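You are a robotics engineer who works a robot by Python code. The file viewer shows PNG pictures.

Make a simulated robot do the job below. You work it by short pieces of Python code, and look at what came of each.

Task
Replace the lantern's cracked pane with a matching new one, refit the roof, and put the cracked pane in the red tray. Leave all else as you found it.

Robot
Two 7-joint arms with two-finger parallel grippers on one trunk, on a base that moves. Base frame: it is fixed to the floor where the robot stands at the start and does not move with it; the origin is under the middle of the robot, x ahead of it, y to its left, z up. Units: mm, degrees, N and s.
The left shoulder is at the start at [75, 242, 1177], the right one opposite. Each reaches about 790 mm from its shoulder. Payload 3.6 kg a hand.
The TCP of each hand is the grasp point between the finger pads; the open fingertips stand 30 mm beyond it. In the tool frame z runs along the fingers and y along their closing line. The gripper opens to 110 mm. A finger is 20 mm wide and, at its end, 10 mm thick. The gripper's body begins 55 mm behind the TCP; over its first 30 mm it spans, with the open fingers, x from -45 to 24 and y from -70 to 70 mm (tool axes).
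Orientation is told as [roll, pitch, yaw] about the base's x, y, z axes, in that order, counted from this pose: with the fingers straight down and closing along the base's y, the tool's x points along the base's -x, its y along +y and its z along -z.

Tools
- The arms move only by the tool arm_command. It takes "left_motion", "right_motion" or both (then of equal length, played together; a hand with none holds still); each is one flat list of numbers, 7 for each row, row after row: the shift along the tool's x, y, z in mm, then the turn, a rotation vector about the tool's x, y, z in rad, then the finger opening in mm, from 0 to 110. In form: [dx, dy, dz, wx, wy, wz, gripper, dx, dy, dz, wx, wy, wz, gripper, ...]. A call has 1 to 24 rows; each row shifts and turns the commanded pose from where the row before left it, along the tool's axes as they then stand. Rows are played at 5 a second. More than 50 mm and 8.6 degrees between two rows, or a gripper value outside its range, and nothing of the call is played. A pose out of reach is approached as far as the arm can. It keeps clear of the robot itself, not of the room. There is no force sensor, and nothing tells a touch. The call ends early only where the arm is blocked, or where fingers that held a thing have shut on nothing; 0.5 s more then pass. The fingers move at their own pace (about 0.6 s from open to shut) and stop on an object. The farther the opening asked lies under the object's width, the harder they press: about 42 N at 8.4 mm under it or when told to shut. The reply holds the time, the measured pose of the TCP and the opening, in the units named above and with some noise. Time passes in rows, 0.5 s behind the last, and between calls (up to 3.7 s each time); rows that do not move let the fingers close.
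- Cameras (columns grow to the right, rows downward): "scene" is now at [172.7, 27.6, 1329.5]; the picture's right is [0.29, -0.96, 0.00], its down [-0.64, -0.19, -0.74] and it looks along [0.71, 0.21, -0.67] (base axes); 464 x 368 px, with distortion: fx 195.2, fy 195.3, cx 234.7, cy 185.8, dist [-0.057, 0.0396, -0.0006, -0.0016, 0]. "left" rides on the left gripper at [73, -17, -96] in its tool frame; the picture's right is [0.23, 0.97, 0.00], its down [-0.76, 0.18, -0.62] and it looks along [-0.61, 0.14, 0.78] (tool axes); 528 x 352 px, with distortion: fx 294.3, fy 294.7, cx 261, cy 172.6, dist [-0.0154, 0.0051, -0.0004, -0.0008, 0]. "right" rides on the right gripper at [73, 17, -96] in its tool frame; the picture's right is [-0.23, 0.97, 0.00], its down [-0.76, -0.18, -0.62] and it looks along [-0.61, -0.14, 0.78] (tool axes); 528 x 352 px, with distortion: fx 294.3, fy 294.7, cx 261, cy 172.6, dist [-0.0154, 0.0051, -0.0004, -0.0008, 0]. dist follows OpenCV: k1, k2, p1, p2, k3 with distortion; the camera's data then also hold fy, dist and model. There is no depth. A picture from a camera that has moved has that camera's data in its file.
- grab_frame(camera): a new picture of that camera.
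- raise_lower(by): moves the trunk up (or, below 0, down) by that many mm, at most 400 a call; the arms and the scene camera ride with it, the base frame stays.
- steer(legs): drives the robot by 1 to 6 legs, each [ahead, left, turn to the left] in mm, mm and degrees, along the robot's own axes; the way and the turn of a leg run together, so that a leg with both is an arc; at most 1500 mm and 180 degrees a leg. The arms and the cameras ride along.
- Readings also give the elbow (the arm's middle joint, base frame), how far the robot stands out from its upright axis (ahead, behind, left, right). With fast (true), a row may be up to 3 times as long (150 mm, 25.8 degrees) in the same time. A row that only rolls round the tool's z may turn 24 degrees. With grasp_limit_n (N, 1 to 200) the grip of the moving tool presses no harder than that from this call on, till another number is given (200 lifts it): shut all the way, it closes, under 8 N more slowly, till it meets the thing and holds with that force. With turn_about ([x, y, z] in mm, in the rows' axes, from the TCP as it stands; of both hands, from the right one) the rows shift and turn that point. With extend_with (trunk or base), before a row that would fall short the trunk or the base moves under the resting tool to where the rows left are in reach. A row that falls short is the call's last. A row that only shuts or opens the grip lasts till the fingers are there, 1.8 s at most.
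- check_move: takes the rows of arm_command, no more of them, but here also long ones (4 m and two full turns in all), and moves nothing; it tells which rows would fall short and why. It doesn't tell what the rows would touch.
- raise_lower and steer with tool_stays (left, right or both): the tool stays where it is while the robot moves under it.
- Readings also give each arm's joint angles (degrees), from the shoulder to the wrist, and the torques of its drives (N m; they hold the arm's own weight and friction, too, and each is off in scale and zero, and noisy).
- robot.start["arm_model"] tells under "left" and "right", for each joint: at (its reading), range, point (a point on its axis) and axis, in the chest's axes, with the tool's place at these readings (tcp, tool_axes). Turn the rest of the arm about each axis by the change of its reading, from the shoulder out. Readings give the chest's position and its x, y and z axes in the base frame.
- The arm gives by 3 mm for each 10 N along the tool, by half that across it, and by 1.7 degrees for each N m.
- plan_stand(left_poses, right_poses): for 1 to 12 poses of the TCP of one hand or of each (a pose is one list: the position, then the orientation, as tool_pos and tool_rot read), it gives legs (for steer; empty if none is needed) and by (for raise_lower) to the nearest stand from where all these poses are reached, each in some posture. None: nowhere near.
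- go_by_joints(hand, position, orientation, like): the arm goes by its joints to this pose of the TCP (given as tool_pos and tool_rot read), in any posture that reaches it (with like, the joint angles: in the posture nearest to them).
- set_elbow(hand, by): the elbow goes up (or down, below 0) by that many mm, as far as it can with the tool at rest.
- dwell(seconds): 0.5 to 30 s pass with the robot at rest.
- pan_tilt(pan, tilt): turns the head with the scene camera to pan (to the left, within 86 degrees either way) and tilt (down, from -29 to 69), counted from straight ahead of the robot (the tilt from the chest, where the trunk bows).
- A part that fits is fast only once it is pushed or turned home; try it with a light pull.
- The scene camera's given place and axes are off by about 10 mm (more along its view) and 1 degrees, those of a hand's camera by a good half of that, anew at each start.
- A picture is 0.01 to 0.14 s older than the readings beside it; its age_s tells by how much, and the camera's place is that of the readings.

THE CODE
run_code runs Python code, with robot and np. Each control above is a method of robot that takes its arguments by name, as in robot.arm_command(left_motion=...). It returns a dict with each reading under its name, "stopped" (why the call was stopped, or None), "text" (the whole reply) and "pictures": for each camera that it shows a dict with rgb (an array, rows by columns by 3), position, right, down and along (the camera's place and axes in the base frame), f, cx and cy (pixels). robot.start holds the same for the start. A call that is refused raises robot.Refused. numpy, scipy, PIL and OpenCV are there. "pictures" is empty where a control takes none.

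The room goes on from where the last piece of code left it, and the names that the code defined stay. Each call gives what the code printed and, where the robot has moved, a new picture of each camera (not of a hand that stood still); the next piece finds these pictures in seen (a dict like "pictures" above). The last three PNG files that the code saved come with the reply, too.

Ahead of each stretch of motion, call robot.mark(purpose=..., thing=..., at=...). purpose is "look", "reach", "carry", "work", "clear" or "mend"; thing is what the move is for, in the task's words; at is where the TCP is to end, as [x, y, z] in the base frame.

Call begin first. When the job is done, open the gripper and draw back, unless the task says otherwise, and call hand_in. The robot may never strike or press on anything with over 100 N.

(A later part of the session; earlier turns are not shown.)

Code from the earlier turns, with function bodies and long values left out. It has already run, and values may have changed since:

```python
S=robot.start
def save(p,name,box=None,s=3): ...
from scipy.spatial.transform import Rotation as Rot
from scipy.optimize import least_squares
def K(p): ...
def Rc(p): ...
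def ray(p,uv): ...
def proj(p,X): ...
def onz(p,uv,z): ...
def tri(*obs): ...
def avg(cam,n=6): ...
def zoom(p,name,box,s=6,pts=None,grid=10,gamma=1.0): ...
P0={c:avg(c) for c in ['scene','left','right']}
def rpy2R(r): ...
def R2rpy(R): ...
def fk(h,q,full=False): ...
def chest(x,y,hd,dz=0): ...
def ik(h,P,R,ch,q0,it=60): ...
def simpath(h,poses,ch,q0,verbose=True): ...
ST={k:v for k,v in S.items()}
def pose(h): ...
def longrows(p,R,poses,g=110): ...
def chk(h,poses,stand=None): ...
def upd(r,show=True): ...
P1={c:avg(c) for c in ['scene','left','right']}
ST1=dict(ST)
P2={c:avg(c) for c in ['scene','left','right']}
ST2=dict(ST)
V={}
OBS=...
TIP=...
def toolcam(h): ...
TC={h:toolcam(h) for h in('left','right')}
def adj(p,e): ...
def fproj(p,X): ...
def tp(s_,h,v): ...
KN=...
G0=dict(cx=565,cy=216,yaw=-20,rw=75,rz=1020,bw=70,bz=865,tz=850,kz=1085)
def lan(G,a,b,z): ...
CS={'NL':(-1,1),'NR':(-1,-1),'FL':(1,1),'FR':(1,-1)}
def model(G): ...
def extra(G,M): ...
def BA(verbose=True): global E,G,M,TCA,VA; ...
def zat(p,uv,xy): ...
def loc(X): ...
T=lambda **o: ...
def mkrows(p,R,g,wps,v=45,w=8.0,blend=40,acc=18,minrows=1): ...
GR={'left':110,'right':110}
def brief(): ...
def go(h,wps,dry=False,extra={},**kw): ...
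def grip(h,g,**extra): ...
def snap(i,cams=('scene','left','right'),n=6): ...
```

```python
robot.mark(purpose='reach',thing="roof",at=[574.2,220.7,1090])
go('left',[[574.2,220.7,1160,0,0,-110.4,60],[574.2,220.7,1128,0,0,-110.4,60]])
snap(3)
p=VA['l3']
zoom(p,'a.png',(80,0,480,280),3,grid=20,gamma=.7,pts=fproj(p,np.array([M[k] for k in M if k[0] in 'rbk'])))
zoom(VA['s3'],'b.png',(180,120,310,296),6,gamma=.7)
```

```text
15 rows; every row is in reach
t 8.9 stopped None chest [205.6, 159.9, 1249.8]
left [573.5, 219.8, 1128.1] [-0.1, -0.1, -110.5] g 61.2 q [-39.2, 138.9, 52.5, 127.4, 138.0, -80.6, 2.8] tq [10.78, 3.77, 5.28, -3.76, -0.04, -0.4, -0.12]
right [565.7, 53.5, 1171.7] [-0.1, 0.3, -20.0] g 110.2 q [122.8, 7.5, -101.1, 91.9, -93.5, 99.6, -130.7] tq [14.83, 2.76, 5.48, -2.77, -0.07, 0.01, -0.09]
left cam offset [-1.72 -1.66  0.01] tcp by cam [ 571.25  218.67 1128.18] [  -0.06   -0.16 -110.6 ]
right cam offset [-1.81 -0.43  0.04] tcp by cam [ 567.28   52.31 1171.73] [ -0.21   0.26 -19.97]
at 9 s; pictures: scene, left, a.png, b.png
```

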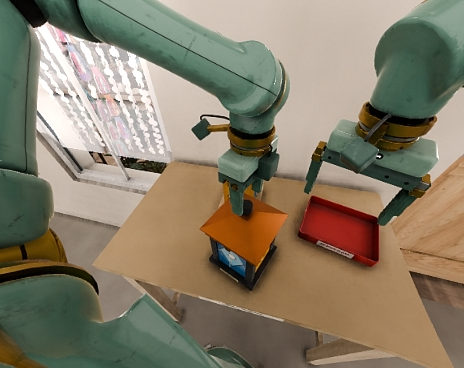

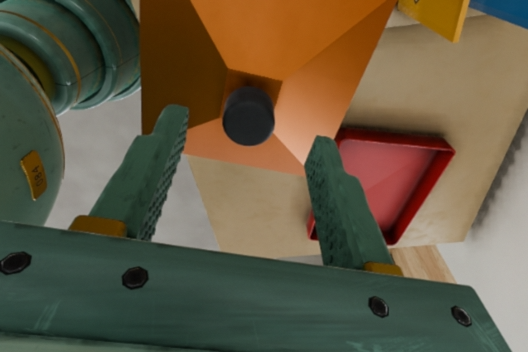

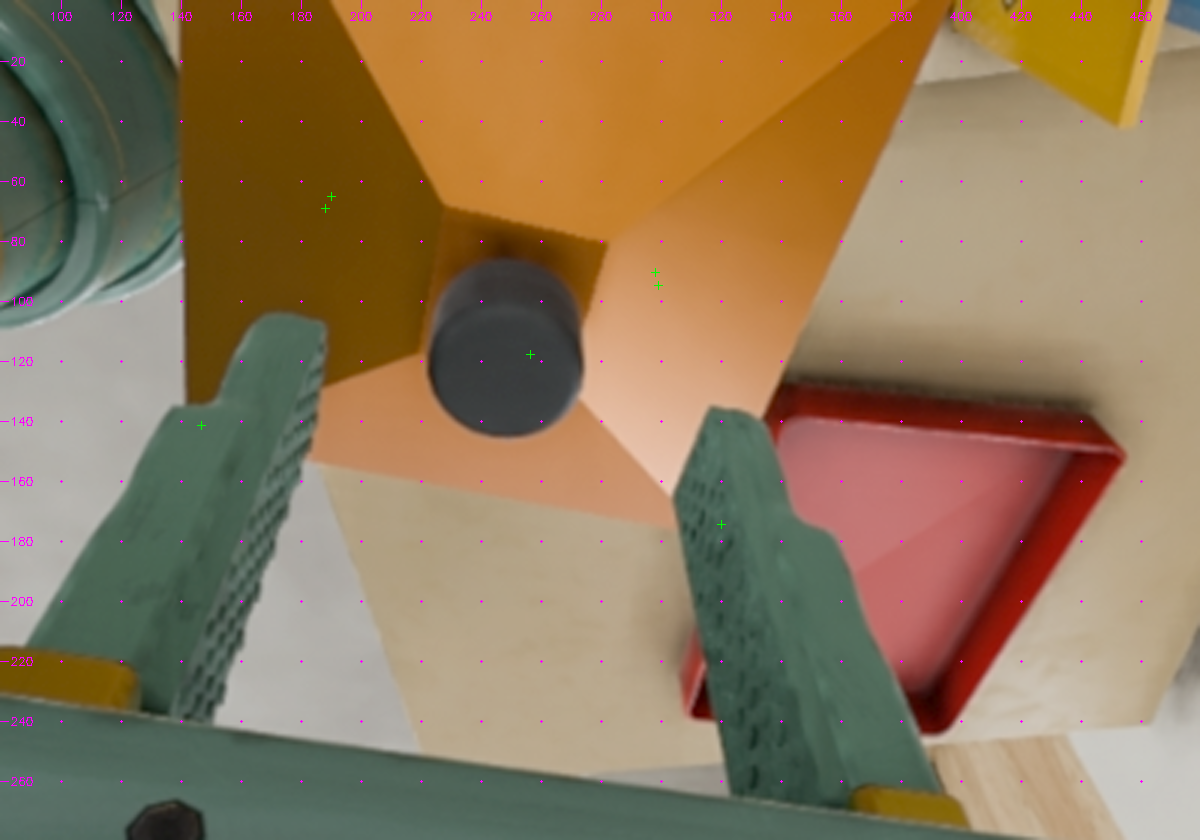

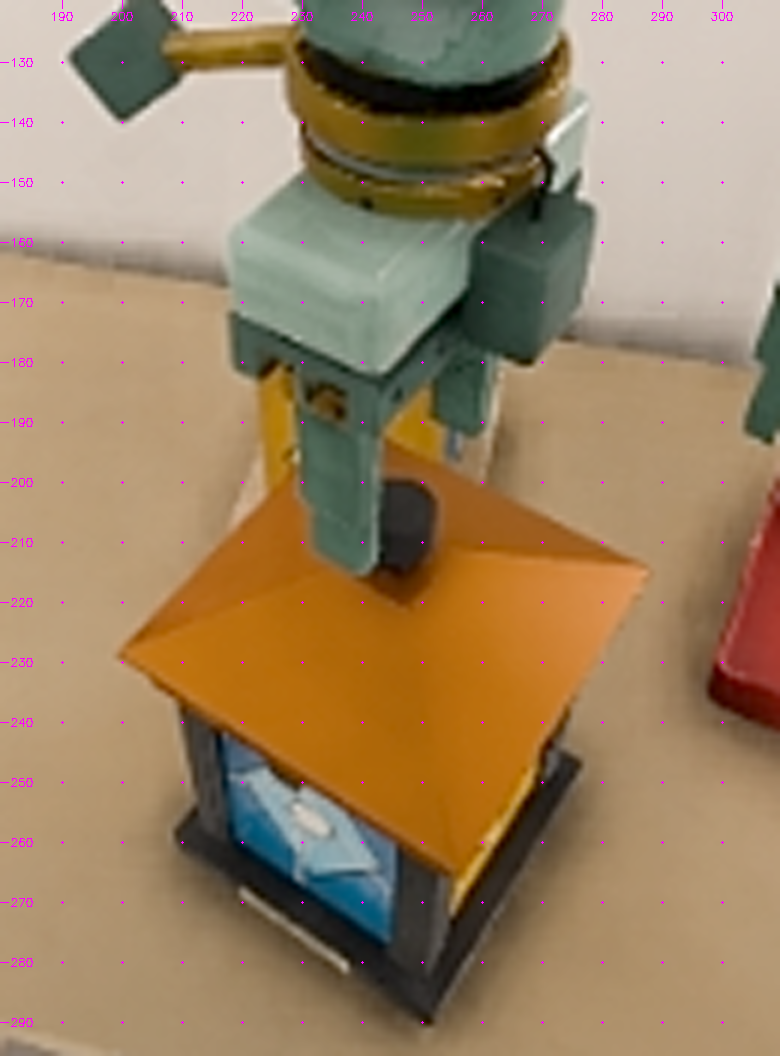

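```python
OBS['knob']['l3']=(248.2,121.3)
OBS['yR']['l3']=(454.5,42)
def fromtcp(p):
    h=p['cam'];s_=p['st'];R=rpy2R(s_[h+'_tool_rot']);q=dict(p)
    q['position']=np.array(s_[h+'_tool_pos'])+Rc(p).T@Rc(TC[h])@TC[h]['position'];return q
VR=dict(V)
BA(False);print(fproj(VA['l3'],M['knob']),fproj(VA['l3'],M['yR']))
V.update({v:fromtcp(p) for v,p in VR.items() if v[0]!='s'})
BA(True)
P,R=pose('left')
o,d=ray(TCA['left'],(248.2,121.3));print('knob in tool',o+d*(P[2]-G['kz']-o[2])/d[2])
for uv in [(188.3,107.8),(316,135)]:
    o,d=ray(TCA['left'],uv);print(o+d*(30-o[2])/d[2])
for h in GR:
  for s_ in (S,ST1,ST2,ST):
    print(h,np.array(s_['chest position'])+np.array(s_['chest axes']).T@fk(h,s_[h+'_joint angles'])[0]-s_[h+'_tool_pos'])
```

```text
cost 37.57412959316542 155
{'cx': (573.1, 0.8), 'cy': (220.5, 0.5), 'yaw': (-20.4, 0.1), 'rw': (74.0, 0.3), 'rz': (1020.9, 1.0), 'bw': (70.7, 0.3), 'bz': (865.1, 1.7), 'tz': (851.0, 1.7), 'kz': (1082.7, 1.0)}
{'scene': array([ 5.09, -1.24,  3.59,  0.07, -0.31,  0.63]), 'left': array([ 3.58, -3.8 ,  1.02, -0.29,  0.67, -0.27]), 'right': array([ 1.28,  2.94,  0.42, -0.16, -0.02,  0.37])}
[[248.28 121.24]] [[454.72  41.94]]
cost 33.64339440406614 155
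{'cx': (573.7, 0.7), 'cy': (220.9, 0.5), 'yaw': (-20.4, 0.1), 'rw': (73.8, 0.3), 'rz': (1021.4, 1.0), 'bw': (70.5, 0.3), 'bz': (865.9, 1.7), 'tz': (851.8, 1.6), 'kz': (1083.0, 1.0)}
{'scene': array([ 4.11, -1.83,  4.45,  0.09, -0.23,  0.67]), 'left': array([ 3.66, -3.66,  0.79, -0.27,  0.64, -0.22]), 'right': array([ 1.46,  2.83,  0.92, -0.17, -0.09,  0.41])}
rNL [ 530.28  315.79 1021.43] {'s0': [0.2, 0.1], 's1': [0.1, -0.2], 's2': [0.3, -0.3], 'l0': [-0.0, 0.2], 'l1': [-0.3, 0.0]}
rNR [ 478.75  177.5  1021.43] {'s0': [0.2, 0.2], 's1': [-0.0, -0.2], 's2': [0.1, 0.4], 'r0': [-0.1, -0.6], 'r1': [0.1, -0.1]}
rFR [ 617.04  125.98 1021.43] {'s2': [-0.1, -0.1], 'r2': [0.2, 0.2]}
rFL [ 668.57  264.27 1021.43] {'s2': [-0.4, -0.1], 'l2': [-0.1, -0.0]}
bNR [482.92 179.41 851.83] {'s0': [-0.0, 0.4], 's1': [0.1, 0.0], 's2': [0.2, 0.0], 'l0': [0.0, -0.4], 'l1': [0.2, -0.2], 'r0': [-0.2, 0.8], 'r1': [-0.2, 0.3]}
bNL [532.18 311.62 851.83] {'l0': [0.2, -0.3], 'l1': [-0.1, 0.0]}
btNL [532.18 311.62 865.85] {'r0': [0.4, 0.4], 'r1': [0.0, 0.2], 's2': [0.2, -0.2], 's1': [0.1, 0.0], 's0': [0.4, -0.4]}
btFR [615.14 130.14 865.85] {'s2': [-0.1, -0.2], 's1': [0.1, 0.0], 'r0': [0.2, -0.4], 'r1': [-0.3, -0.5], 'r2': [-0.5, -0.3]}
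btFL [664.4  262.36 865.85] {'l2': [0.9, -0.1]}
knob [ 573.66  220.88 1082.99] {'s0': [-0.4, -0.0], 's1': [-0.2, 0.2], 's2': [-0.3, -0.1], 'l3': [0.0, 0.0]}
labL [439.95 309.71 843.44] {'s0': [-0.1, 0.0], 's1': [0.1, 0.0], 'l0': [0.0, 0.1], 'l1': [-0.0, -0.0]}
labR [440.98  88.84 845.13] {'s0': [0.1, 0.0], 's1': [0.0, 0.0], 'r0': [-0.1, 0.1], 'r1': [0.3, -0.1]}
yL [ 716.6   321.09 1005.96] {'s0': [-0.2, -0.3], 's1': [0.1, -0.2], 's2': [-0.1, -0.1], 'l2': [-0.2, -0.1]}
yR [ 717.51  223.49 1006.5 ] {'s0': [-0.0, 0.6], 's1': [-0.1, 0.4], 's2': [0.3, 0.6], 'r2': [0.4, 0.4], 'l3': [0.2, -0.0]}
uL [ 771.25  321.16 1006.26] {'s0': [0.1, 0.0], 's1': [-0.1, -0.1], 's2': [0.2, 0.2], 'l2': [0.2, -0.0]}
uR [ 773.22  224.02 1006.26] {'s0': [-0.3, 0.0], 's1': [-0.1, 0.1], 's2': [0.2, 0.2], 'r2': [0.1, 0.3]}
gL [ 826.3   321.44 1006.17] {'s0': [0.1, -0.1], 's1': [-0.1, -0.1], 's2': [-0.0, 0.1], 'l2': [-0.1, 0.0]}
gR [ 826.74  225.1  1006.28] {'s0': [0.1, 0.0], 's1': [-0.0, 0.1], 's2': [-0.0, 0.0], 'r2': [-0.0, -0.2], 'l2': [-0.0, 0.3]}
yC [717.61 271.89 931.93] {'l1': [0.1, 0.2], 'l2': [-0.0, 0.2], 'r2': [-0.2, -0.2]}
rackNL [696.87 336.79 850.85] {'l0': [0.1, 0.8], 'l1': [0.3, 0.3], 'l2': [-0.5, -0.3]}
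tNL [435.6  631.76 851.55] {'s0': [-0.0, -0.3], 'l0': [-0.3, -0.3], 's2': [-0.2, -0.0]}
tNR [ 444.   -235.82  851.64] {'s0': [-0.0, -0.1], 'r0': [-0.2, -0.1]}
{'s0': array([-0.01,  0.25,  0.49,  0.02, -0.01,  0.02]), 'l0': array([ 0.  , -0.26, -0.16, -0.  , -0.03, -0.03]), 'r0': array([-0.42, -0.79,  0.17, -0.02, -0.02,  0.04]), 's1': array([ 0.22,  0.14,  0.32, -0.03,  0.03, -0.04]), 'l1': array([ 0.16,  0.55, -0.21, -0.06,  0.05, -0.  ]), 'r1': array([-0.03, -0.74,  0.11,  0.04, -0.04,  0.01]), 's2': array([-0.05, -0.47, -0.77,  0.01, -0.02,  0.04]), 'l2': array([-0.36, -0.64, -0.56,  0.04, -0.01,  0.01]), 'r2': array([ 1.02,  1.18, -1.3 , -0.01,  0.06,  0.01]), 's3': array([ 0.,  0.,  0.,  0., -0.,  0.]), 'l3': array([ 1.36, -0.08, -0.7 ,  0.01,  0.06,  0.01]), 'r3': array([ 0., -0.,  0.,  0., -0., -0.])}
knob in tool [ 0.58 -1.6  45.11]
[  9.22 -30.95  30.  ]
[ 9.26 30.77 30.  ]
left [-1.62 -0.12  0.85]
left [ 0.65 -1.03  0.57]
left [-1.16 -0.39  0.05]
left [-0.97 -0.85 -0.21]
right [-0.93 -0.31 -0.08]
right [-0.56 -1.66 -0.83]
right [ 0.41 -0.02  1.17]
right [ 0.51 -0.12  1.11]
at 9 s; pictures: none, as the robot has not moved
```

```python
def snap(i,cams=('scene','left','right'),n=6):
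    for c in cams:
        p=avg(c,n);p['cam']=c;p['st']=dict(ST);v=c[0]+str(i);VR[v]=p
        if c!='scene':
            print(c,'tcp by cam',p['position']-Rc(p).T@Rc(TC[c])@TC[c]['position'],R2rpy(Rc(p).T@Rc(TC[c])));p=fromtcp(p)
        VA[v]=adj(p,E[c]);VN[v]=p
VN=dict(V)
robot.mark(purpose='reach',thing="roof",at=[572.2,220.9,1090])
go('left',[[572.2,220.9,1090,0,0,-110.4,60]],v=25,acc=12)
grip('left',0)
ROOF0=dict(ST)
snap(4,('scene','left'))
```

```text
4 rows; every row is in reach
t 10.1 stopped None chest [205.7, 160.0, 1249.8]
left [572.8, 220.7, 1090.6] [0.2, 0.2, -110.4] g 61.2 q [-43.5, 139.7, 50.0, 129.2, 129.4, -75.5, 4.6] tq [12.02, 2.92, 5.47, -2.45, -0.07, -0.31, -0.1]
right [565.9, 53.5, 1171.7] [-0.1, 0.3, -20.0] g 110.2 q [122.8, 7.5, -101.1, 91.9, -93.5, 99.6, -130.7] tq [15.04, 2.24, 5.48, -2.76, -0.09, 0.04, -0.09]
t 11.3 stopped None chest [206.0, 160.0, 1249.7]
left [572.3, 221.0, 1090.7] [0.2, 0.2, -110.4] g 27.2 q [-43.4, 139.7, 50.0, 129.3, 129.5, -75.5, 4.6] tq [12.65, 3.38, 5.67, -3.61, -0.01, -0.35, -0.11]
right [566.1, 53.6, 1171.6] [-0.1, 0.3, -20.0] g 110.2 q [122.8, 7.5, -101.1, 91.9, -93.5, 99.6, -130.7] tq [15.24, 2.44, 5.45, -2.73, -0.06, 0.04, -0.09]
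left tcp by cam [ 571.97  221.35 1090.11] [   0.3     0.23 -110.5 ]
at 11 s; pictures: scene, left
```

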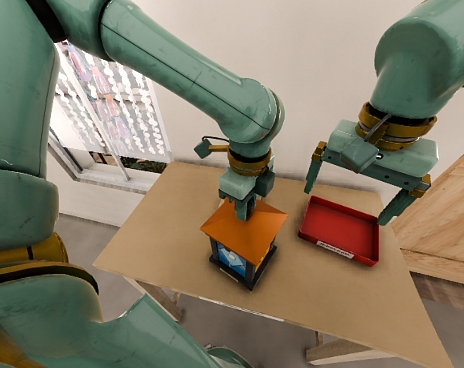

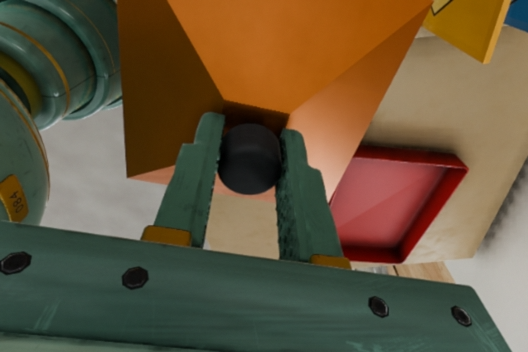

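```python
robot.mark(purpose='carry',thing="roof",at=[572.3,221,1150])
go('left',[[572.3,221.0,1108,0.2,0.2,-110.4,0]],v=8,acc=5)
snap(5,('scene','left'))
a=np.hstack([VA[v]['rgb'][180:300,190:300] for v in('s4','s5')]);save(a,'a.png',None,5)
```

```text
4 rows; every row is in reach
t 12.6 stopped None chest [206.6, 160.1, 1248.5]
left [572.4, 219.6, 1108.2] [0.2, 0.2, -110.4] g 27.2 q [-41.3, 138.8, 51.6, 129.0, 133.5, -78.5, 4.3] tq [11.68, 3.1, 5.82, -3.73, -0.12, -0.3, -0.14]
right [566.0, 53.5, 1171.6] [-0.1, 0.3, -20.0] g 110.2 q [122.9, 7.5, -101.0, 91.9, -93.5, 99.7, -130.7] tq [15.06, 2.61, 5.46, -2.66, -0.07, 0.04, -0.08]
left tcp by cam [ 570.96  222.9  1108.97] [   0.19    0.15 -110.5 ]
at 13 s; pictures: scene, left, a.png
```

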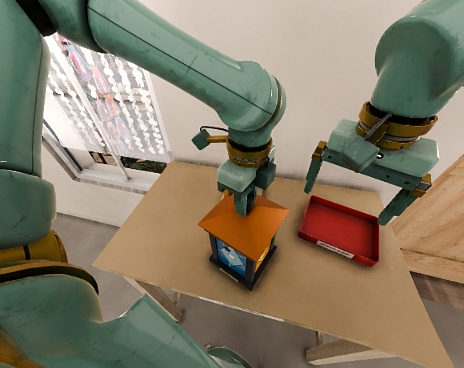

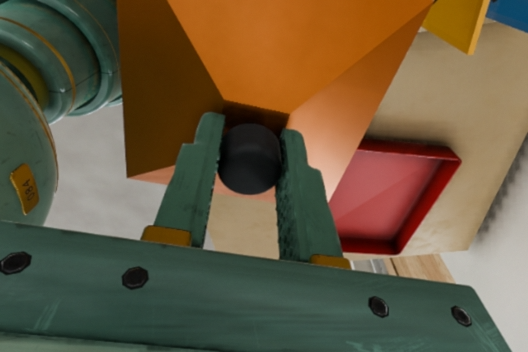

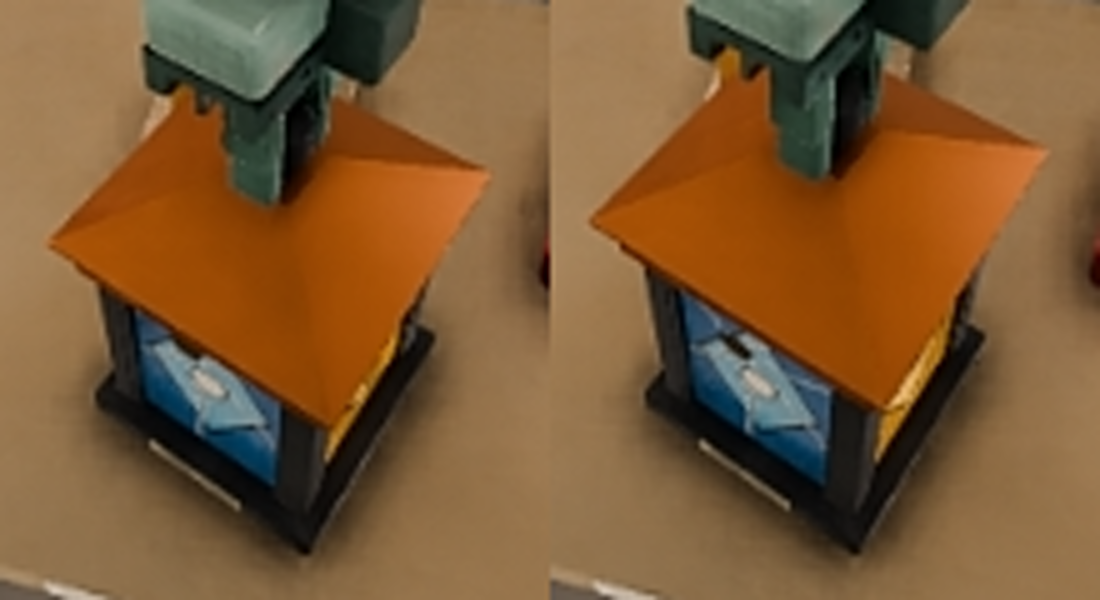

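```python
EST={'left':(np.array([572.2,221.0,1108.2]),rpy2R([.2,.2,-110.4])),'right':(np.array([566.4,53.2,1171.9]),rpy2R([-.1,.3,-20]))}
def meas(h):
    p=robot.grab_frame(camera=h)['pictures'][h];Rk=Rc(p).T@Rc(TC[h])
    a=np.array(ST[h+'_tool_pos'],float);b=p['position']-Rk@TC[h]['position']
    c=np.array(ST['chest position'])+np.array(ST['chest axes']).T@fk(h,ST[h+'_joint angles'])[0]
    return a,b,c,Rot.from_matrix([rpy2R(ST[h+'_tool_rot']),Rk]).mean().as_matrix()
def fuse(h,wp,k=.5):
    a,b,c,R=meas(h);m=.5*a+.25*b+.25*c;P=np.array(wp[:3],float)
    EST[h]=(P+k*(m-P),Rot.from_matrix([R,rpy2R(wp[3:6])]).mean([k,1-k]).as_matrix())
    print(h,'vs aim: tcp',a-P,'cam',b-P,'fk',c-P,'rot',R2rpy(R),'| est',EST[h][0])
def pose(h): return EST[h]
def go2(W,dry=False,extra={},k=.5,**kw):
    rs={h:mkrows(*pose(h),GR[h],w,**kw)[0] for h,w in W.items()};n=max(len(r) for r in rs.values());kw['minrows']=n
    a={h+'_motion':[float(x) for x in mkrows(*pose(h),GR[h],w,**kw)[0].ravel()] for h,w in W.items()}
    t=robot.check_move(**a)['text'];print(n,'rows;',t)
    if dry or not t.startswith('every'): return None
    r=upd(robot.arm_command(**a,**extra),False)
    if r['stopped']: print(r['text'])
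    brief()
    for h,w in W.items(): GR[h]=w[-1][6];fuse(h,w[-1],1 if r['stopped'] else k)
    return r
def go(h,w,**kw): return go2({h:w},**kw)
def snap(i,cams=('scene','left','right'),n=6):
    for c in cams:
        p=avg(c,n);p['cam']=c;p['st']=dict(ST);p['est']=dict(EST);v=c[0]+str(i);VR[v]=p
        if c!='scene':
            p=dict(p);p['position']=EST[c][0]+Rc(p).T@Rc(TC[c])@TC[c]['position']
        VA[v]=adj(p,E[c]);VN[v]=p
robot.mark(purpose='carry',thing="roof",at=[610,455,948])
go('left',[[572.2,221,1160,.2,.2,-110.4,0],[610,455,1140,.2,.2,-110.4,0],[610,455,962,.2,.2,-110.4,0]],blend=60,v=40,acc=14)
snap(6)
zoom(VA['s6'],'a.png',(195,190,295,296),9,gamma=.6)
zoom(VA['s6'],'b.png',(100,150,220,280),7,gamma=.7)
```

```text
15 rows; every row is in reach
t 16.0 stopped None chest [206.6, 160.2, 1250.0]
left [608.4, 455.2, 960.9] [0.2, 0.1, -110.4] g 27.0 q [-12.3, 67.8, 11.1, 126.1, 107.9, -118.2, -21.2] tq [6.7, 13.68, 6.74, 2.03, -0.16, -0.24, -0.13]
right [566.0, 53.7, 1171.6] [-0.1, 0.3, -20.0] g 110.2 q [122.8, 7.5, -101.1, 92.0, -93.5, 99.5, -130.6] tq [14.71, 2.23, 5.48, -2.67, -0.09, 0.0, -0.09]
left vs aim: tcp [-1.6  0.2 -1.1] cam [-3.02  1.45 -1.01] fk [-0.59  0.74  0.01] rot [   0.23    0.13 -110.45] | est [609.15 455.32 961.6 ]
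at 16 s; pictures: scene, left, a.png, b.png
```

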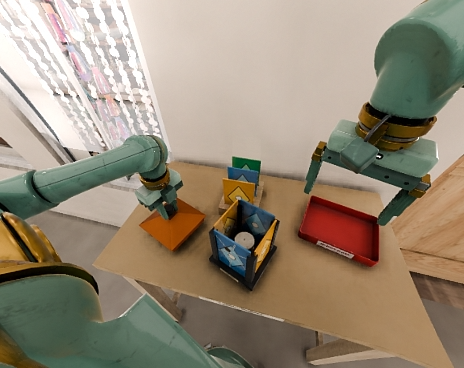

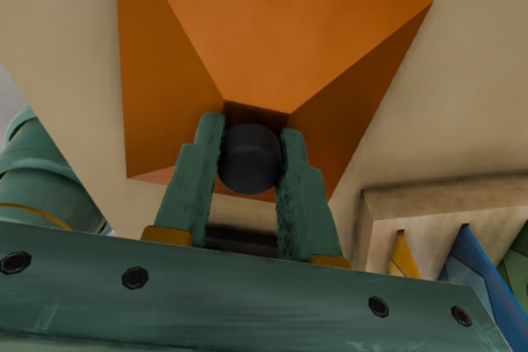

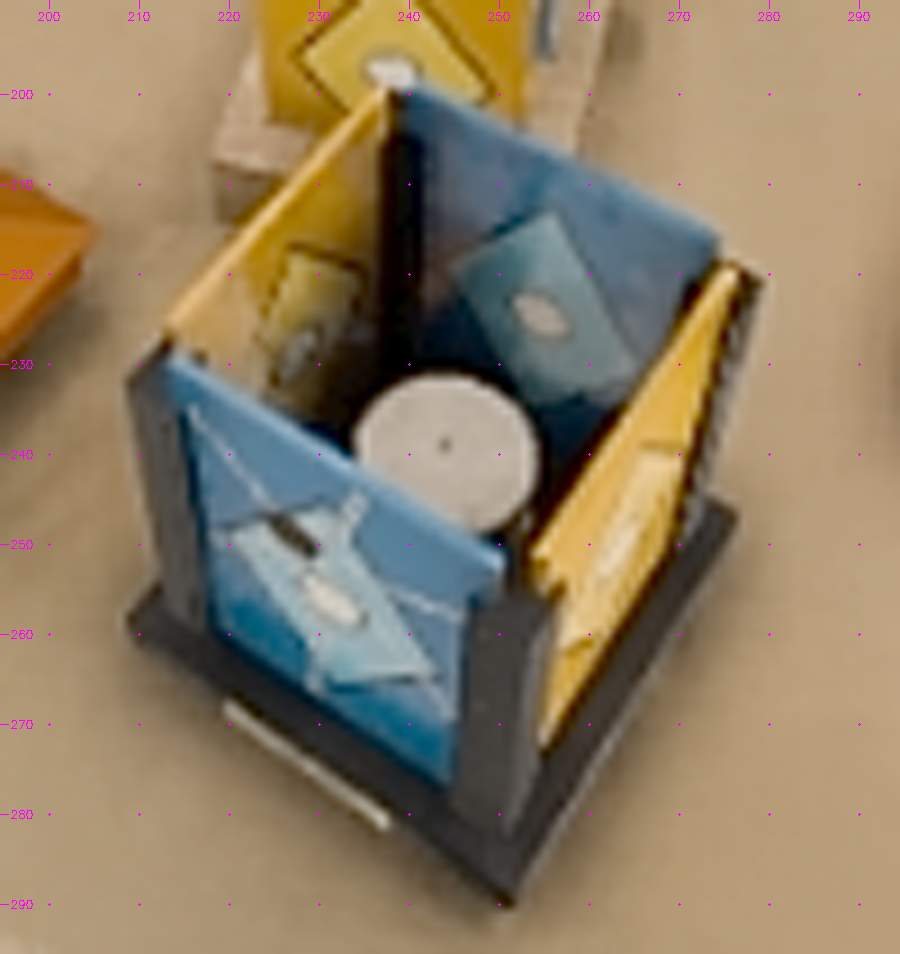

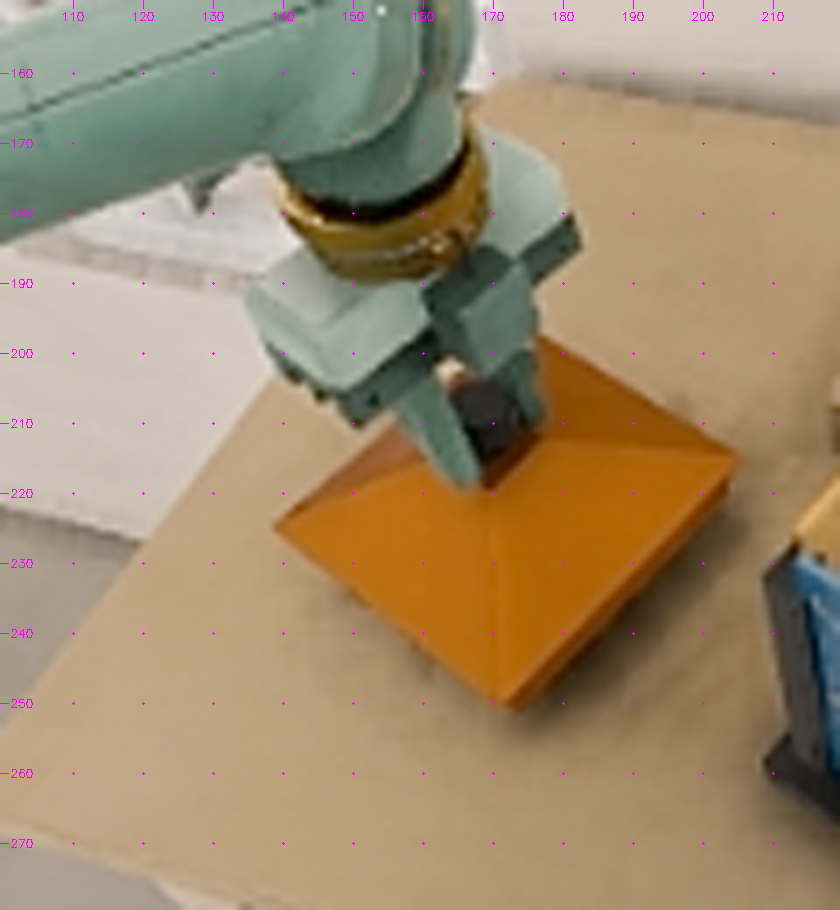

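```python
p=VA['l6'];zoom(p,'a.png',(340,160,528,330),6,gamma=.7,pts=fproj(p,M['rackNL']))
print(T(l6=(360.5,188),l0=(183.3,214),l1=(190.3,186.3),l2=(208.5,41.5),s6=(218.5,213.5)))
for z in (1012,1016,1020):
    print(z,[loc(onz(VA['s6'],u,z))[:2] for u in [(213,229),(250.3,251.5),(254,250.8),(276,219),(274.5,216.3),(240,199.3),(237,199.7),(213,227)]])
```

```text
(array([697.38, 336.71, 849.75]), [array([1.7, 0.6]), array([0.2, 0.5]), array([0.4, 0.1]), array([-0.4, -0.2]), array([-0. ,  0.6])])
1012 [array([-53.27,  51.19]), array([-51.39, -47.64]), array([-45.69, -53.19]), array([ 52.85, -54.52]), array([ 57.9 , -47.98]), array([55.88, 50.56]), array([50.35, 56.2 ]), array([-49.13,  54.6 ])]
1016 [array([-55.04,  49.27]), array([-53.17, -48.53]), array([-47.53, -54.02]), array([ 49.98, -55.34]), array([ 54.97, -48.86]), array([52.97, 48.65]), array([47.5 , 54.23]), array([-50.94,  52.65])]
1020 [array([-56.8 ,  47.35]), array([-54.96, -49.42]), array([-49.37, -54.85]), array([ 47.1 , -56.16]), array([ 52.04, -49.75]), array([50.06, 46.73]), array([44.65, 52.25]), array([-52.74,  50.69])]
at 16 s; pictures: a.png
```

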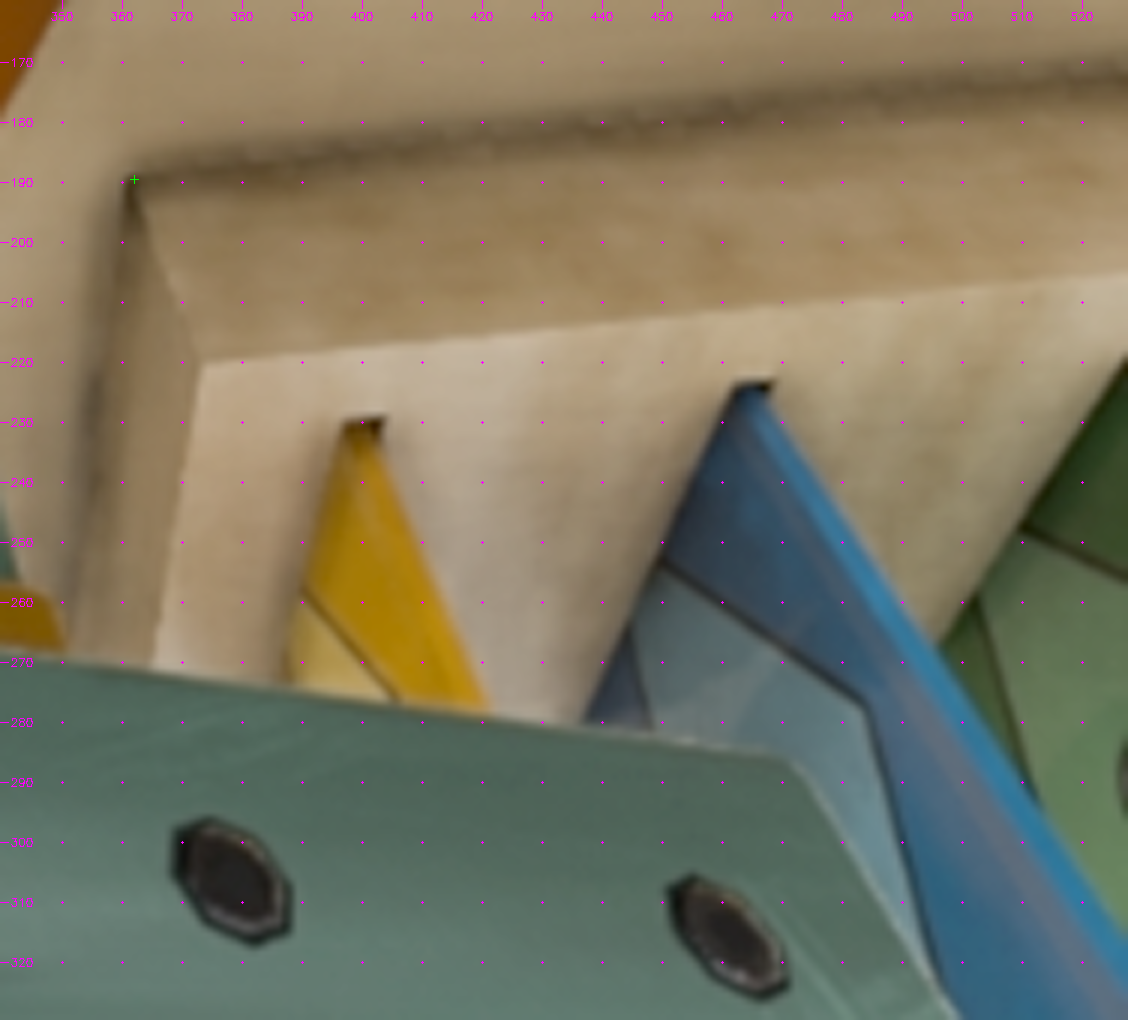

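```python
robot.mark(purpose='carry',thing="roof",at=[609.2,455.3,946])
go('left',[[609.2,455.3,946,.2,.2,-110.4,0]],v=8,acc=4)
snap(7,('scene','left'));ROOF1=EST['left']
print(np.abs(VA['l7']['rgb'][0:100,130:400].astype(float)-VA['l6']['rgb'][0:100,130:400]).mean())
robot.mark(purpose='clear',thing="roof",at=[609.2,455.3,946])
grip('left',48)
snap(8,('scene','left'))
save(np.hstack([VA[v]['rgb'][0:240,100:450] for v in('l6','l7','l8')]),'a.png',None,1.5)
```

```text
4 rows; every row is in reach
t 17.0 stopped None chest [206.2, 159.2, 1248.8]
left [609.3, 455.1, 944.7] [0.1, 0.2, -110.4] g 27.0 q [-11.5, 65.1, 9.3, 125.0, 105.0, -118.5, -22.6] tq [6.41, 13.38, 6.7, 2.79, -0.21, -0.3, -0.12]
right [566.2, 53.8, 1171.4] [-0.1, 0.3, -20.0] g 110.2 q [122.9, 7.5, -101.0, 91.9, -93.5, 99.7, -130.7] tq [15.65, 2.98, 5.59, -2.81, -0.03, 0.09, -0.12]
left vs aim: tcp [ 0.1 -0.2 -1.3] cam [-1.07  3.12 -0.94] fk [-0.1  -0.16 -0.03] rot [   0.14    0.21 -110.47] | est [609.08 455.62 945.55]
1.4201604938271606
t 17.5 stopped None chest [205.8, 159.1, 1249.0]
left [608.9, 454.8, 944.3] [0.2, 0.2, -110.3] g 47.9 q [-11.5, 65.0, 9.2, 124.9, 104.9, -118.4, -22.6] tq [6.2, 14.08, 5.47, 2.13, -0.08, -0.35, -0.13]
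right [565.9, 53.6, 1171.6] [-0.1, 0.3, -20.0] g 110.2 q [122.9, 7.5, -101.0, 91.9, -93.5, 99.6, -130.7] tq [14.88, 2.46, 5.41, -2.73, -0.09, 0.04, -0.09]
at 18 s; pictures: scene, left, a.png
```

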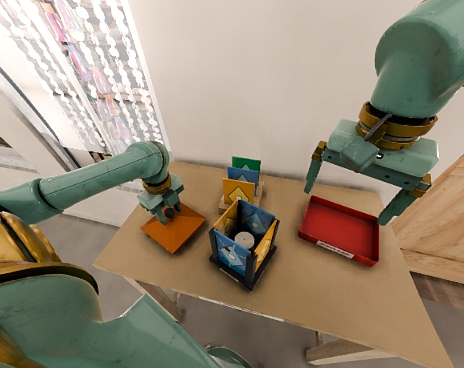

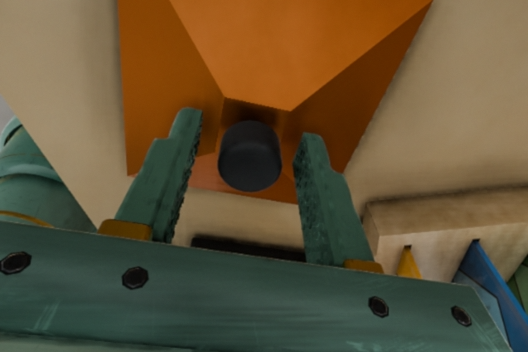

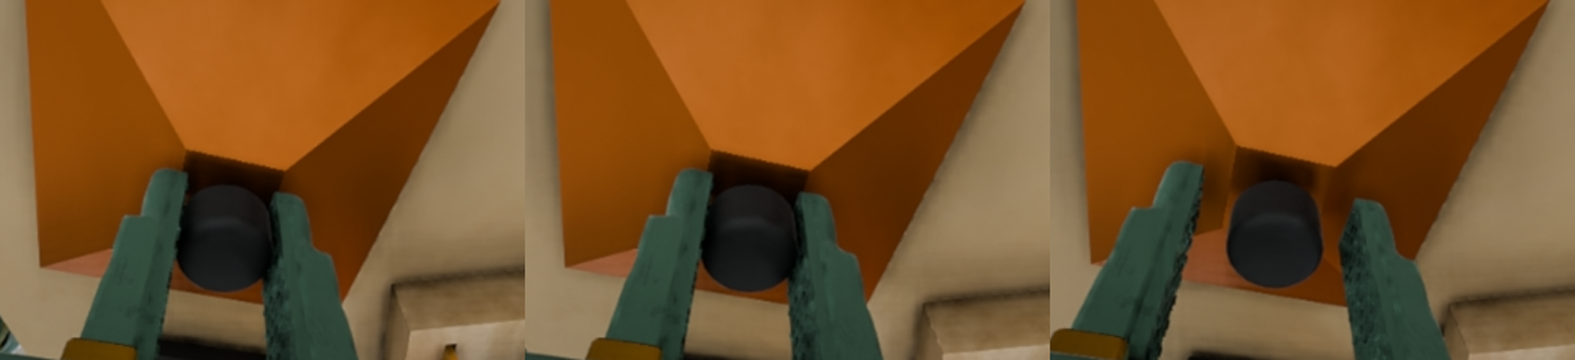

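```python
pc=lan(G,-54.1,0,1016);print(pc)
W={'left':[[609,455.6,1075,0,0,-110.4,48],[772.2,272.7,1085,0,0,-89.3,32],[772.2,272.7,1060,0,0,-89.3,32]],
   'right':[[pc[0],pc[1],1130,0,0,-110.4,32],[pc[0],pc[1],1075,0,0,-110.4,32]]}
robot.mark(purpose='reach',thing="cracked pane and matching new pane",at=[float(pc[0]),float(pc[1]),1018])
r=go2(W,blend=50,v=42,acc=15)
if r:
    snap(9)
    p=VA['r9'];zoom(p,'a.png',(120,0,460,240),4,grid=20,gamma=.6,pts=fproj(p,np.array([lan(G,a,b,1016) for a,b in [(-54.1,48.7),(-54.1,-48.7),(-48.7,-54.1),(48.7,-54.1),(54.1,-48.7),(54.1,48.7),(48.7,54.1),(-48.7,54.1)]])))
    p=VA['l9'];zoom(p,'b.png',(100,0,440,240),4,grid=20,gamma=.7,pts=fproj(p,np.array([M[k] for k in('yL','yR','uL','uR','gL','gR')])))
```

```text
[ 522.96  239.77 1016.  ]
16 rows; every row is in reach
t 21.3 stopped None chest [205.9, 159.9, 1250.6]
left [773.2, 272.6, 1058.6] [0.0, -0.1, -89.1] g 30.8 q [-55.5, 140.9, 43.3, 86.4, 138.3, -78.1, -14.5] tq [15.35, 3.5, 5.43, -3.45, -0.11, -0.31, -0.15]
right [524.7, 239.4, 1075.0] [0.0, -0.1, -110.3] g 31.9 q [111.9, -21.8, -100.1, 80.7, -99.3, 92.0, -18.1] tq [12.9, 3.99, 5.67, -1.73, -0.09, -0.01, -0.11]
left vs aim: tcp [ 1.  -0.1 -1.4] cam [-1.2   0.84  0.23] fk [ 0.07 -0.82 -0.46] rot [ -0.03  -0.14 -89.12] | est [ 772.31  272.68 1059.62]
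right vs aim: tcp [ 1.74 -0.37  0.  ] cam [ 0.84 -0.41  0.18] fk [ 0.91 -0.5   1.52] rot [  -0.09   -0.1  -110.3 ] | est [ 523.62  239.56 1075.21]
at 21 s; pictures: scene, right, left, a.png, b.png
```

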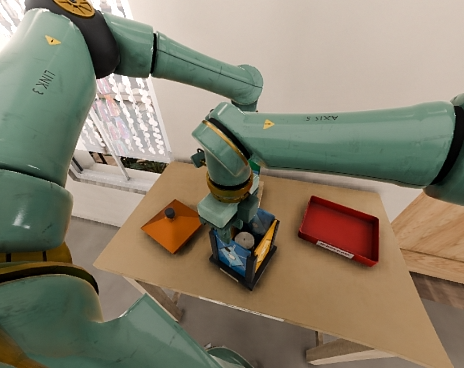

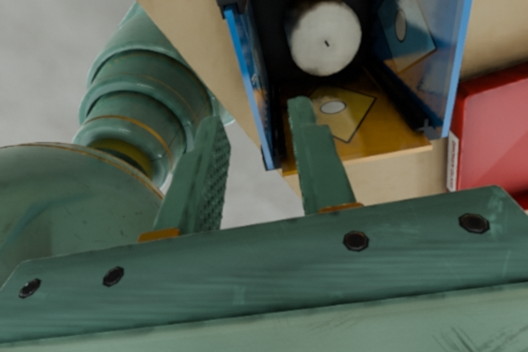

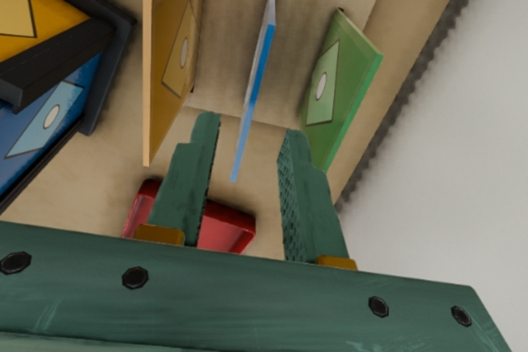

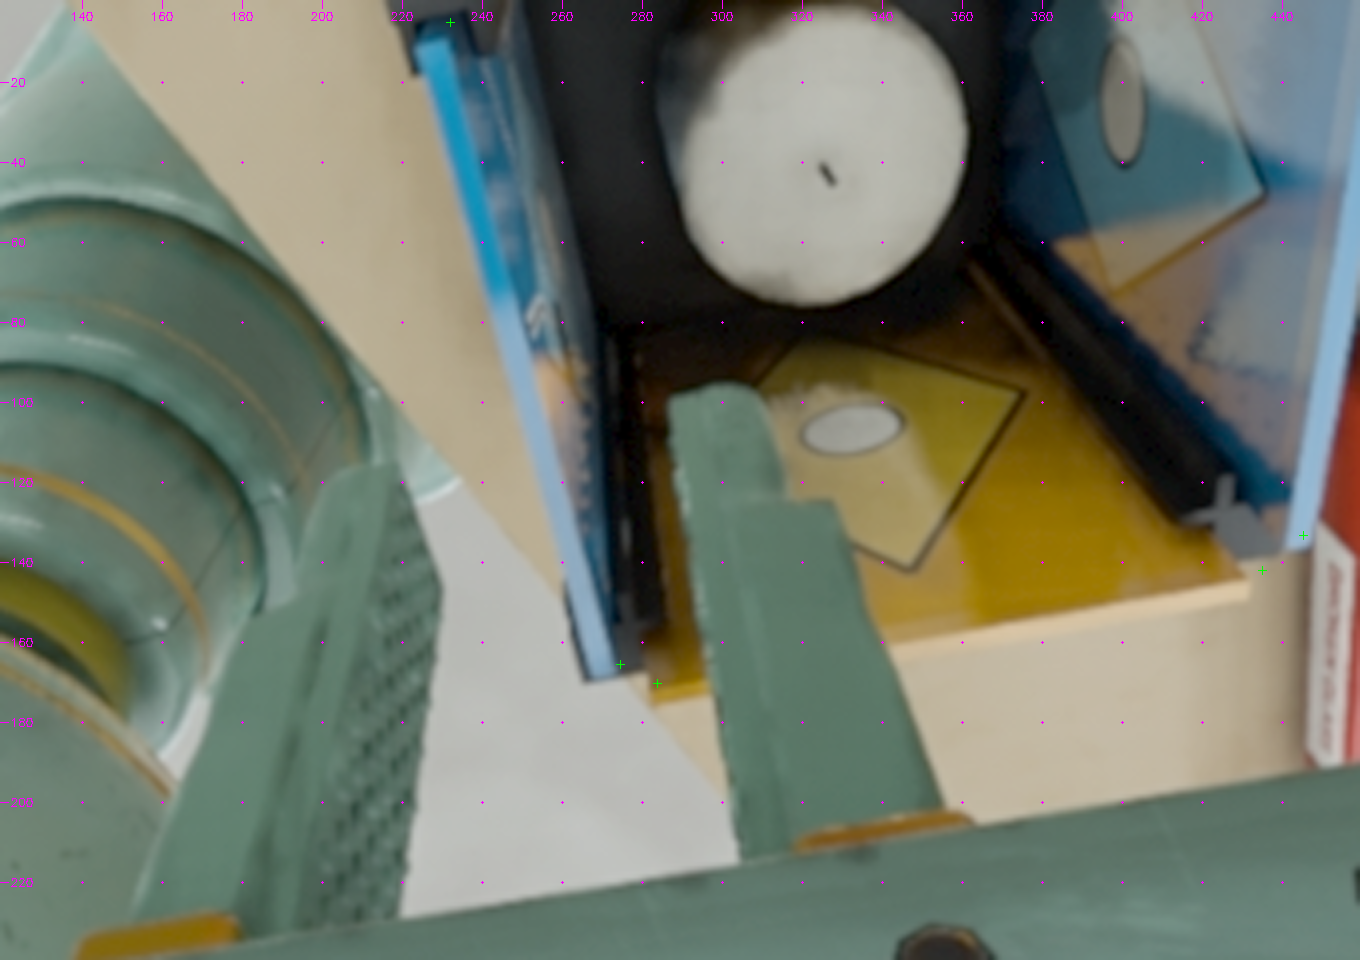

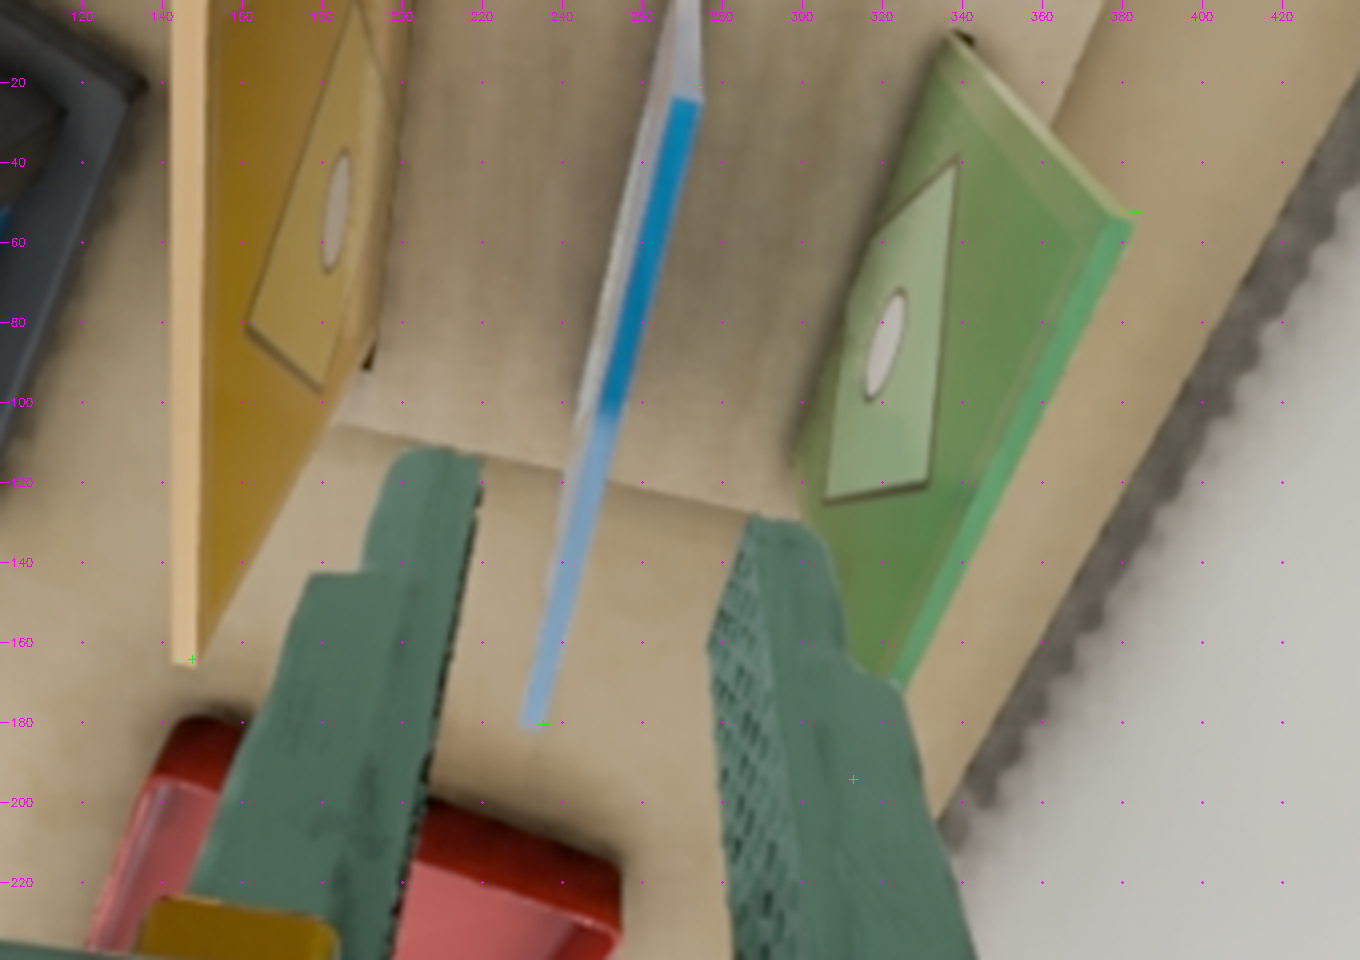

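```python
for v in('s3','r3'): V.pop(v,None)
for v in('s6','l6','l9','r9'): V[v]=VN[v]
OBS['uL']['l9']=(270.8,24.2);OBS['uR']['l9']=(232.2,182);OBS['yR']['l9']=(145.5,165.5);OBS['gL']['l9']=(379.8,54)
OBS['rackNL'].update(l6=(361,188.7),s6=(218.5,213.8))
OBS['racktNL']=dict(l6=(373.3,220.3),l2=(203.5,49.5),s6=(218,207.3),l1=(188,201))
OBS['racktNR']=dict(l2=(101,63))
OBS.pop('racktNR')
OBS['bFL']=dict(l9=(136.7,20.5))
OBS['yC'].update(l9=(183.5,52),s6=(238,197.7))
OBS['cL']=dict(r9=(227.5,9),s6=(213,229));OBS['cR']=dict(r9=(270,168.3),s6=(250.3,251.7))
OBS['sN']=dict(r9=(283,173.8),s6=(254.3,251));OBS['sF']=dict(r9=(431.8,147.2),s6=(276,219));OBS['kR']=dict(r9=(444.2,136.8),s6=(274.5,216.3))
OBS['wick']=dict(r9=(326.3,43),s6=(244,239))
OBS['sC']=dict(r9=(332.5,106.8),s0=(225.7,191.8),s1=(229.3,202.3))
BA(False)
for k in('cL','cR','sN','sF','kR','wick','sC'):print(k,M[k],loc(M[k]),{v:(fproj(VA[v],M[k])[0]-uv).round(1).tolist() for v,uv in OBS[k].items()})
for k in('uL','uR','yC','racktNL'):print(k,M[k],{v:(fproj(VA[v],M[k])[0]-uv).round(1).tolist() for v,uv in OBS[k].items()})
def intool(v,X):
    h=V[v]['cam'];return Rc(TCA[h]).T@(Rc(VA[v])@(X-VA[v]['position']))+TCA[h]['position']
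for v,ks in(('r9',('cL','cR')),('l9',('uL','uR'))):
    a,b=[intool(v,M[k]) for k in ks];h=V[v]['cam'];print(v,a,b,(a+b)/2,np.linalg.norm(a-b),'-> world',EST[h][0]+EST[h][1]@((a+b)/2),'yaw err',np.degrees(np.arctan2((a-b)[1],(a-b)[0])))
for h,uvs in(('left',[(220.5,113.7),(287,127.8),(276.3,162)]),('right',[(286.7,98.3),(218.5,115),(230,146)])):
  for uv in uvs:
    o,d=ray(TCA[h],uv);print(h,o+d*(30-o[2])/d[2])
```

```text
cost 53.10455705320262 187
{'cx': (573.2, 0.6), 'cy': (220.9, 0.5), 'yaw': (-20.4, 0.1), 'rw': (73.8, 0.2), 'rz': (1021.8, 0.7), 'bw': (70.5, 0.2), 'bz': (866.3, 1.3), 'tz': (852.3, 1.2), 'kz': (1083.2, 0.9)}
{'scene': array([ 4.14, -1.82,  4.29,  0.08, -0.24,  0.68]), 'left': array([ 3.63, -3.62,  0.65, -0.25,  0.66, -0.19]), 'right': array([ 1.5 ,  2.65,  0.8 , -0.24, -0.09,  0.41])}
cL [ 538.34  284.86 1018.31] [ -54.94   47.82 1018.31] {'r9': [-0.2, -0.1], 's6': [0.4, -0.1]}
cR [ 504.29  194.46 1019.04] [ -55.35  -48.78 1019.04] {'r9': [0.4, 0.2], 's6': [-0.4, 0.2]}
sN [ 508.76  185.82 1018.87] [ -48.14  -55.32 1018.87] {'r9': [-0.1, -0.1], 's6': [0.1, -0.1]}
sF [ 598.37  151.89 1019.19] [  47.67  -55.88 1019.19] {'r9': [0.1, 0.0], 's6': [-0.1, 0.1]}
kR [ 606.6   155.68 1019.12] [  54.07  -49.46 1019.12] {'r9': [-0.2, -0.1], 's6': [0.2, -0.2]}
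wick [572.1  220.1  944.76] [ -0.73  -1.11 944.76] {'r9': [-0.1, -0.0], 's6': [0.1, -0.0]}
sC [553.89 168.12 940.93] [  0.33 -56.18 940.93] {'r9': [0.4, 0.2], 's0': [-0.1, 0.1], 's1': [-0.3, 0.1]}
uL [ 770.66  320.97 1006.51] {'s0': [0.1, -0.0], 's1': [-0.1, -0.1], 's2': [0.3, 0.2], 'l2': [-0.0, -0.1], 'l9': [0.1, -0.1]}
uR [ 771.95  223.6  1006.68] {'s0': [-0.2, 0.1], 's1': [-0.0, 0.2], 's2': [0.3, 0.4], 'r2': [0.1, 0.0], 'l9': [0.2, 0.0]}
yC [719.27 271.71 929.99] {'l1': [0.5, 0.1], 'l2': [0.9, 1.1], 'r2': [-0.9, 0.7], 'l9': [-1.9, -0.5], 's6': [0.3, -0.2]}
racktNL [696.06 336.66 889.36] {'l6': [-0.1, -0.2], 'l2': [-0.0, 0.1], 's6': [-0.5, -0.1], 'l1': [-1.2, 0.1]}
r9 [47.99 -2.82 57.49] [-48.6   -3.47  56.99] [-0.3  -3.15 57.24] 96.59993690916897 -> world [ 520.5   240.34 1017.97] yaw err 0.38895787178370744
l9 [47.31 -1.31 53.3 ] [-50.07  -1.5   53.37] [-1.38 -1.41 53.34] 97.3801496880093 -> world [ 770.91  271.21 1006.29] yaw err 0.10939586901405712
left [  9.73 -16.23  30.  ]
left [ 9.79 15.86 30.  ]
left [-11.07  16.36  30.  ]
right [10.49 16.37 30.  ]
right [  9.79 -16.92  30.  ]
right [ -8.48 -16.85  30.  ]
at 21 s; pictures: none, as the robot has not moved
```

```python
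z=889.3
print('blue slot L',onz(VA['l6'],(465.5,223.2),z),'pane',onz(VA['l6'],(464.5,225),z),onz(VA['l2'],(206.3,111),z),'R',onz(VA['r2'],(449.3,86.3),z))
print('yellow slot L',onz(VA['l6'],(400.5,229.3),z),'R',onz(VA['l9'],(189.5,91.3),z),onz(VA['r2'],(439.5,51.5),z),'green L',onz(VA['l9'],(339.8,7.7),z))
print('green centre',T(l9=(321,85.5),l2=(175.5,163)))
zoom(VA['s9'],'a.png',(195,190,295,296),9,gamma=.6)
```

```text
blue slot L [776.01 321.74 889.3 ] pane [775.88 319.44 889.3 ] [776.2  321.77 889.3 ] R [777.43 222.19 889.3 ]
yellow slot L [721.3  321.32 889.3 ] R [722.69 222.74 889.3 ] [722.96 221.76 889.3 ] green L [831.05 323.17 889.3 ]
green centre (array([826.28, 274.12, 934.56]), [array([-0.4,  0.7]), array([ 0.4, -0. ])])
Traceback (most recent call last):
  File "code24", line 6, in <module>
    zoom(VA['s9'],'a.png',(195,190,295,296),9,gamma=.6)
         ~~^^^^^^
KeyError: 's9'
at 21 s; pictures: none, as the robot has not moved
```

```python
def view(v): return VA[v] if v in VA else adj(VN[v],E[VN[v]['cam']])
robot.mark(purpose='reach',thing="cracked pane and matching new pane",at=[520.7,240.3,1020])
r=go2({'left':[[776.2,271.6,1008,0,0,-89.25,32]],'right':[[520.7,240.3,1020,0,0,-110.55,32]]},v=22,acc=10)
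if r:
    snap(10)
    zoom(view('r10'),'a.png',(120,0,460,260),3,grid=20,gamma=.6)
    zoom(view('l10'),'b.png',(100,0,440,260),3,grid=20,gamma=.7)
    zoom(view('s10'),'c.png',(195,190,295,296),8,gamma=.6)
```

```text
5 rows; every row is in reach
t 22.8 stopped None chest [206.0, 159.9, 1250.6]
left [776.9, 271.8, 1007.8] [-0.1, -0.2, -89.2] g 30.8 q [-62.0, 142.1, 42.9, 84.2, 133.7, -71.6, -16.6] tq [16.11, 2.85, 5.52, -2.89, -0.19, -0.22, -0.08]
right [520.1, 240.5, 1018.9] [0.3, 0.1, -110.7] g 31.9 q [105.7, -23.1, -105.3, 81.5, -102.8, 86.2, -13.0] tq [12.79, 2.78, 5.73, -1.12, -0.13, -0.02, -0.08]
left vs aim: tcp [ 0.7  0.2 -0.2] cam [-0.62  0.38  0.79] fk [ 0.62 -0.93  0.82] rot [ -0.07  -0.18 -89.19] | est [ 776.37  271.58 1008.15]
right vs aim: tcp [-0.6  0.2 -1.1] cam [-2.08 -0.13 -1.53] fk [-1.21  0.51  0.01] rot [   0.28    0.15 -110.7 ] | est [ 520.14  240.4  1019.54]
at 23 s; pictures: scene, right, left, a.png, b.png, c.png
```

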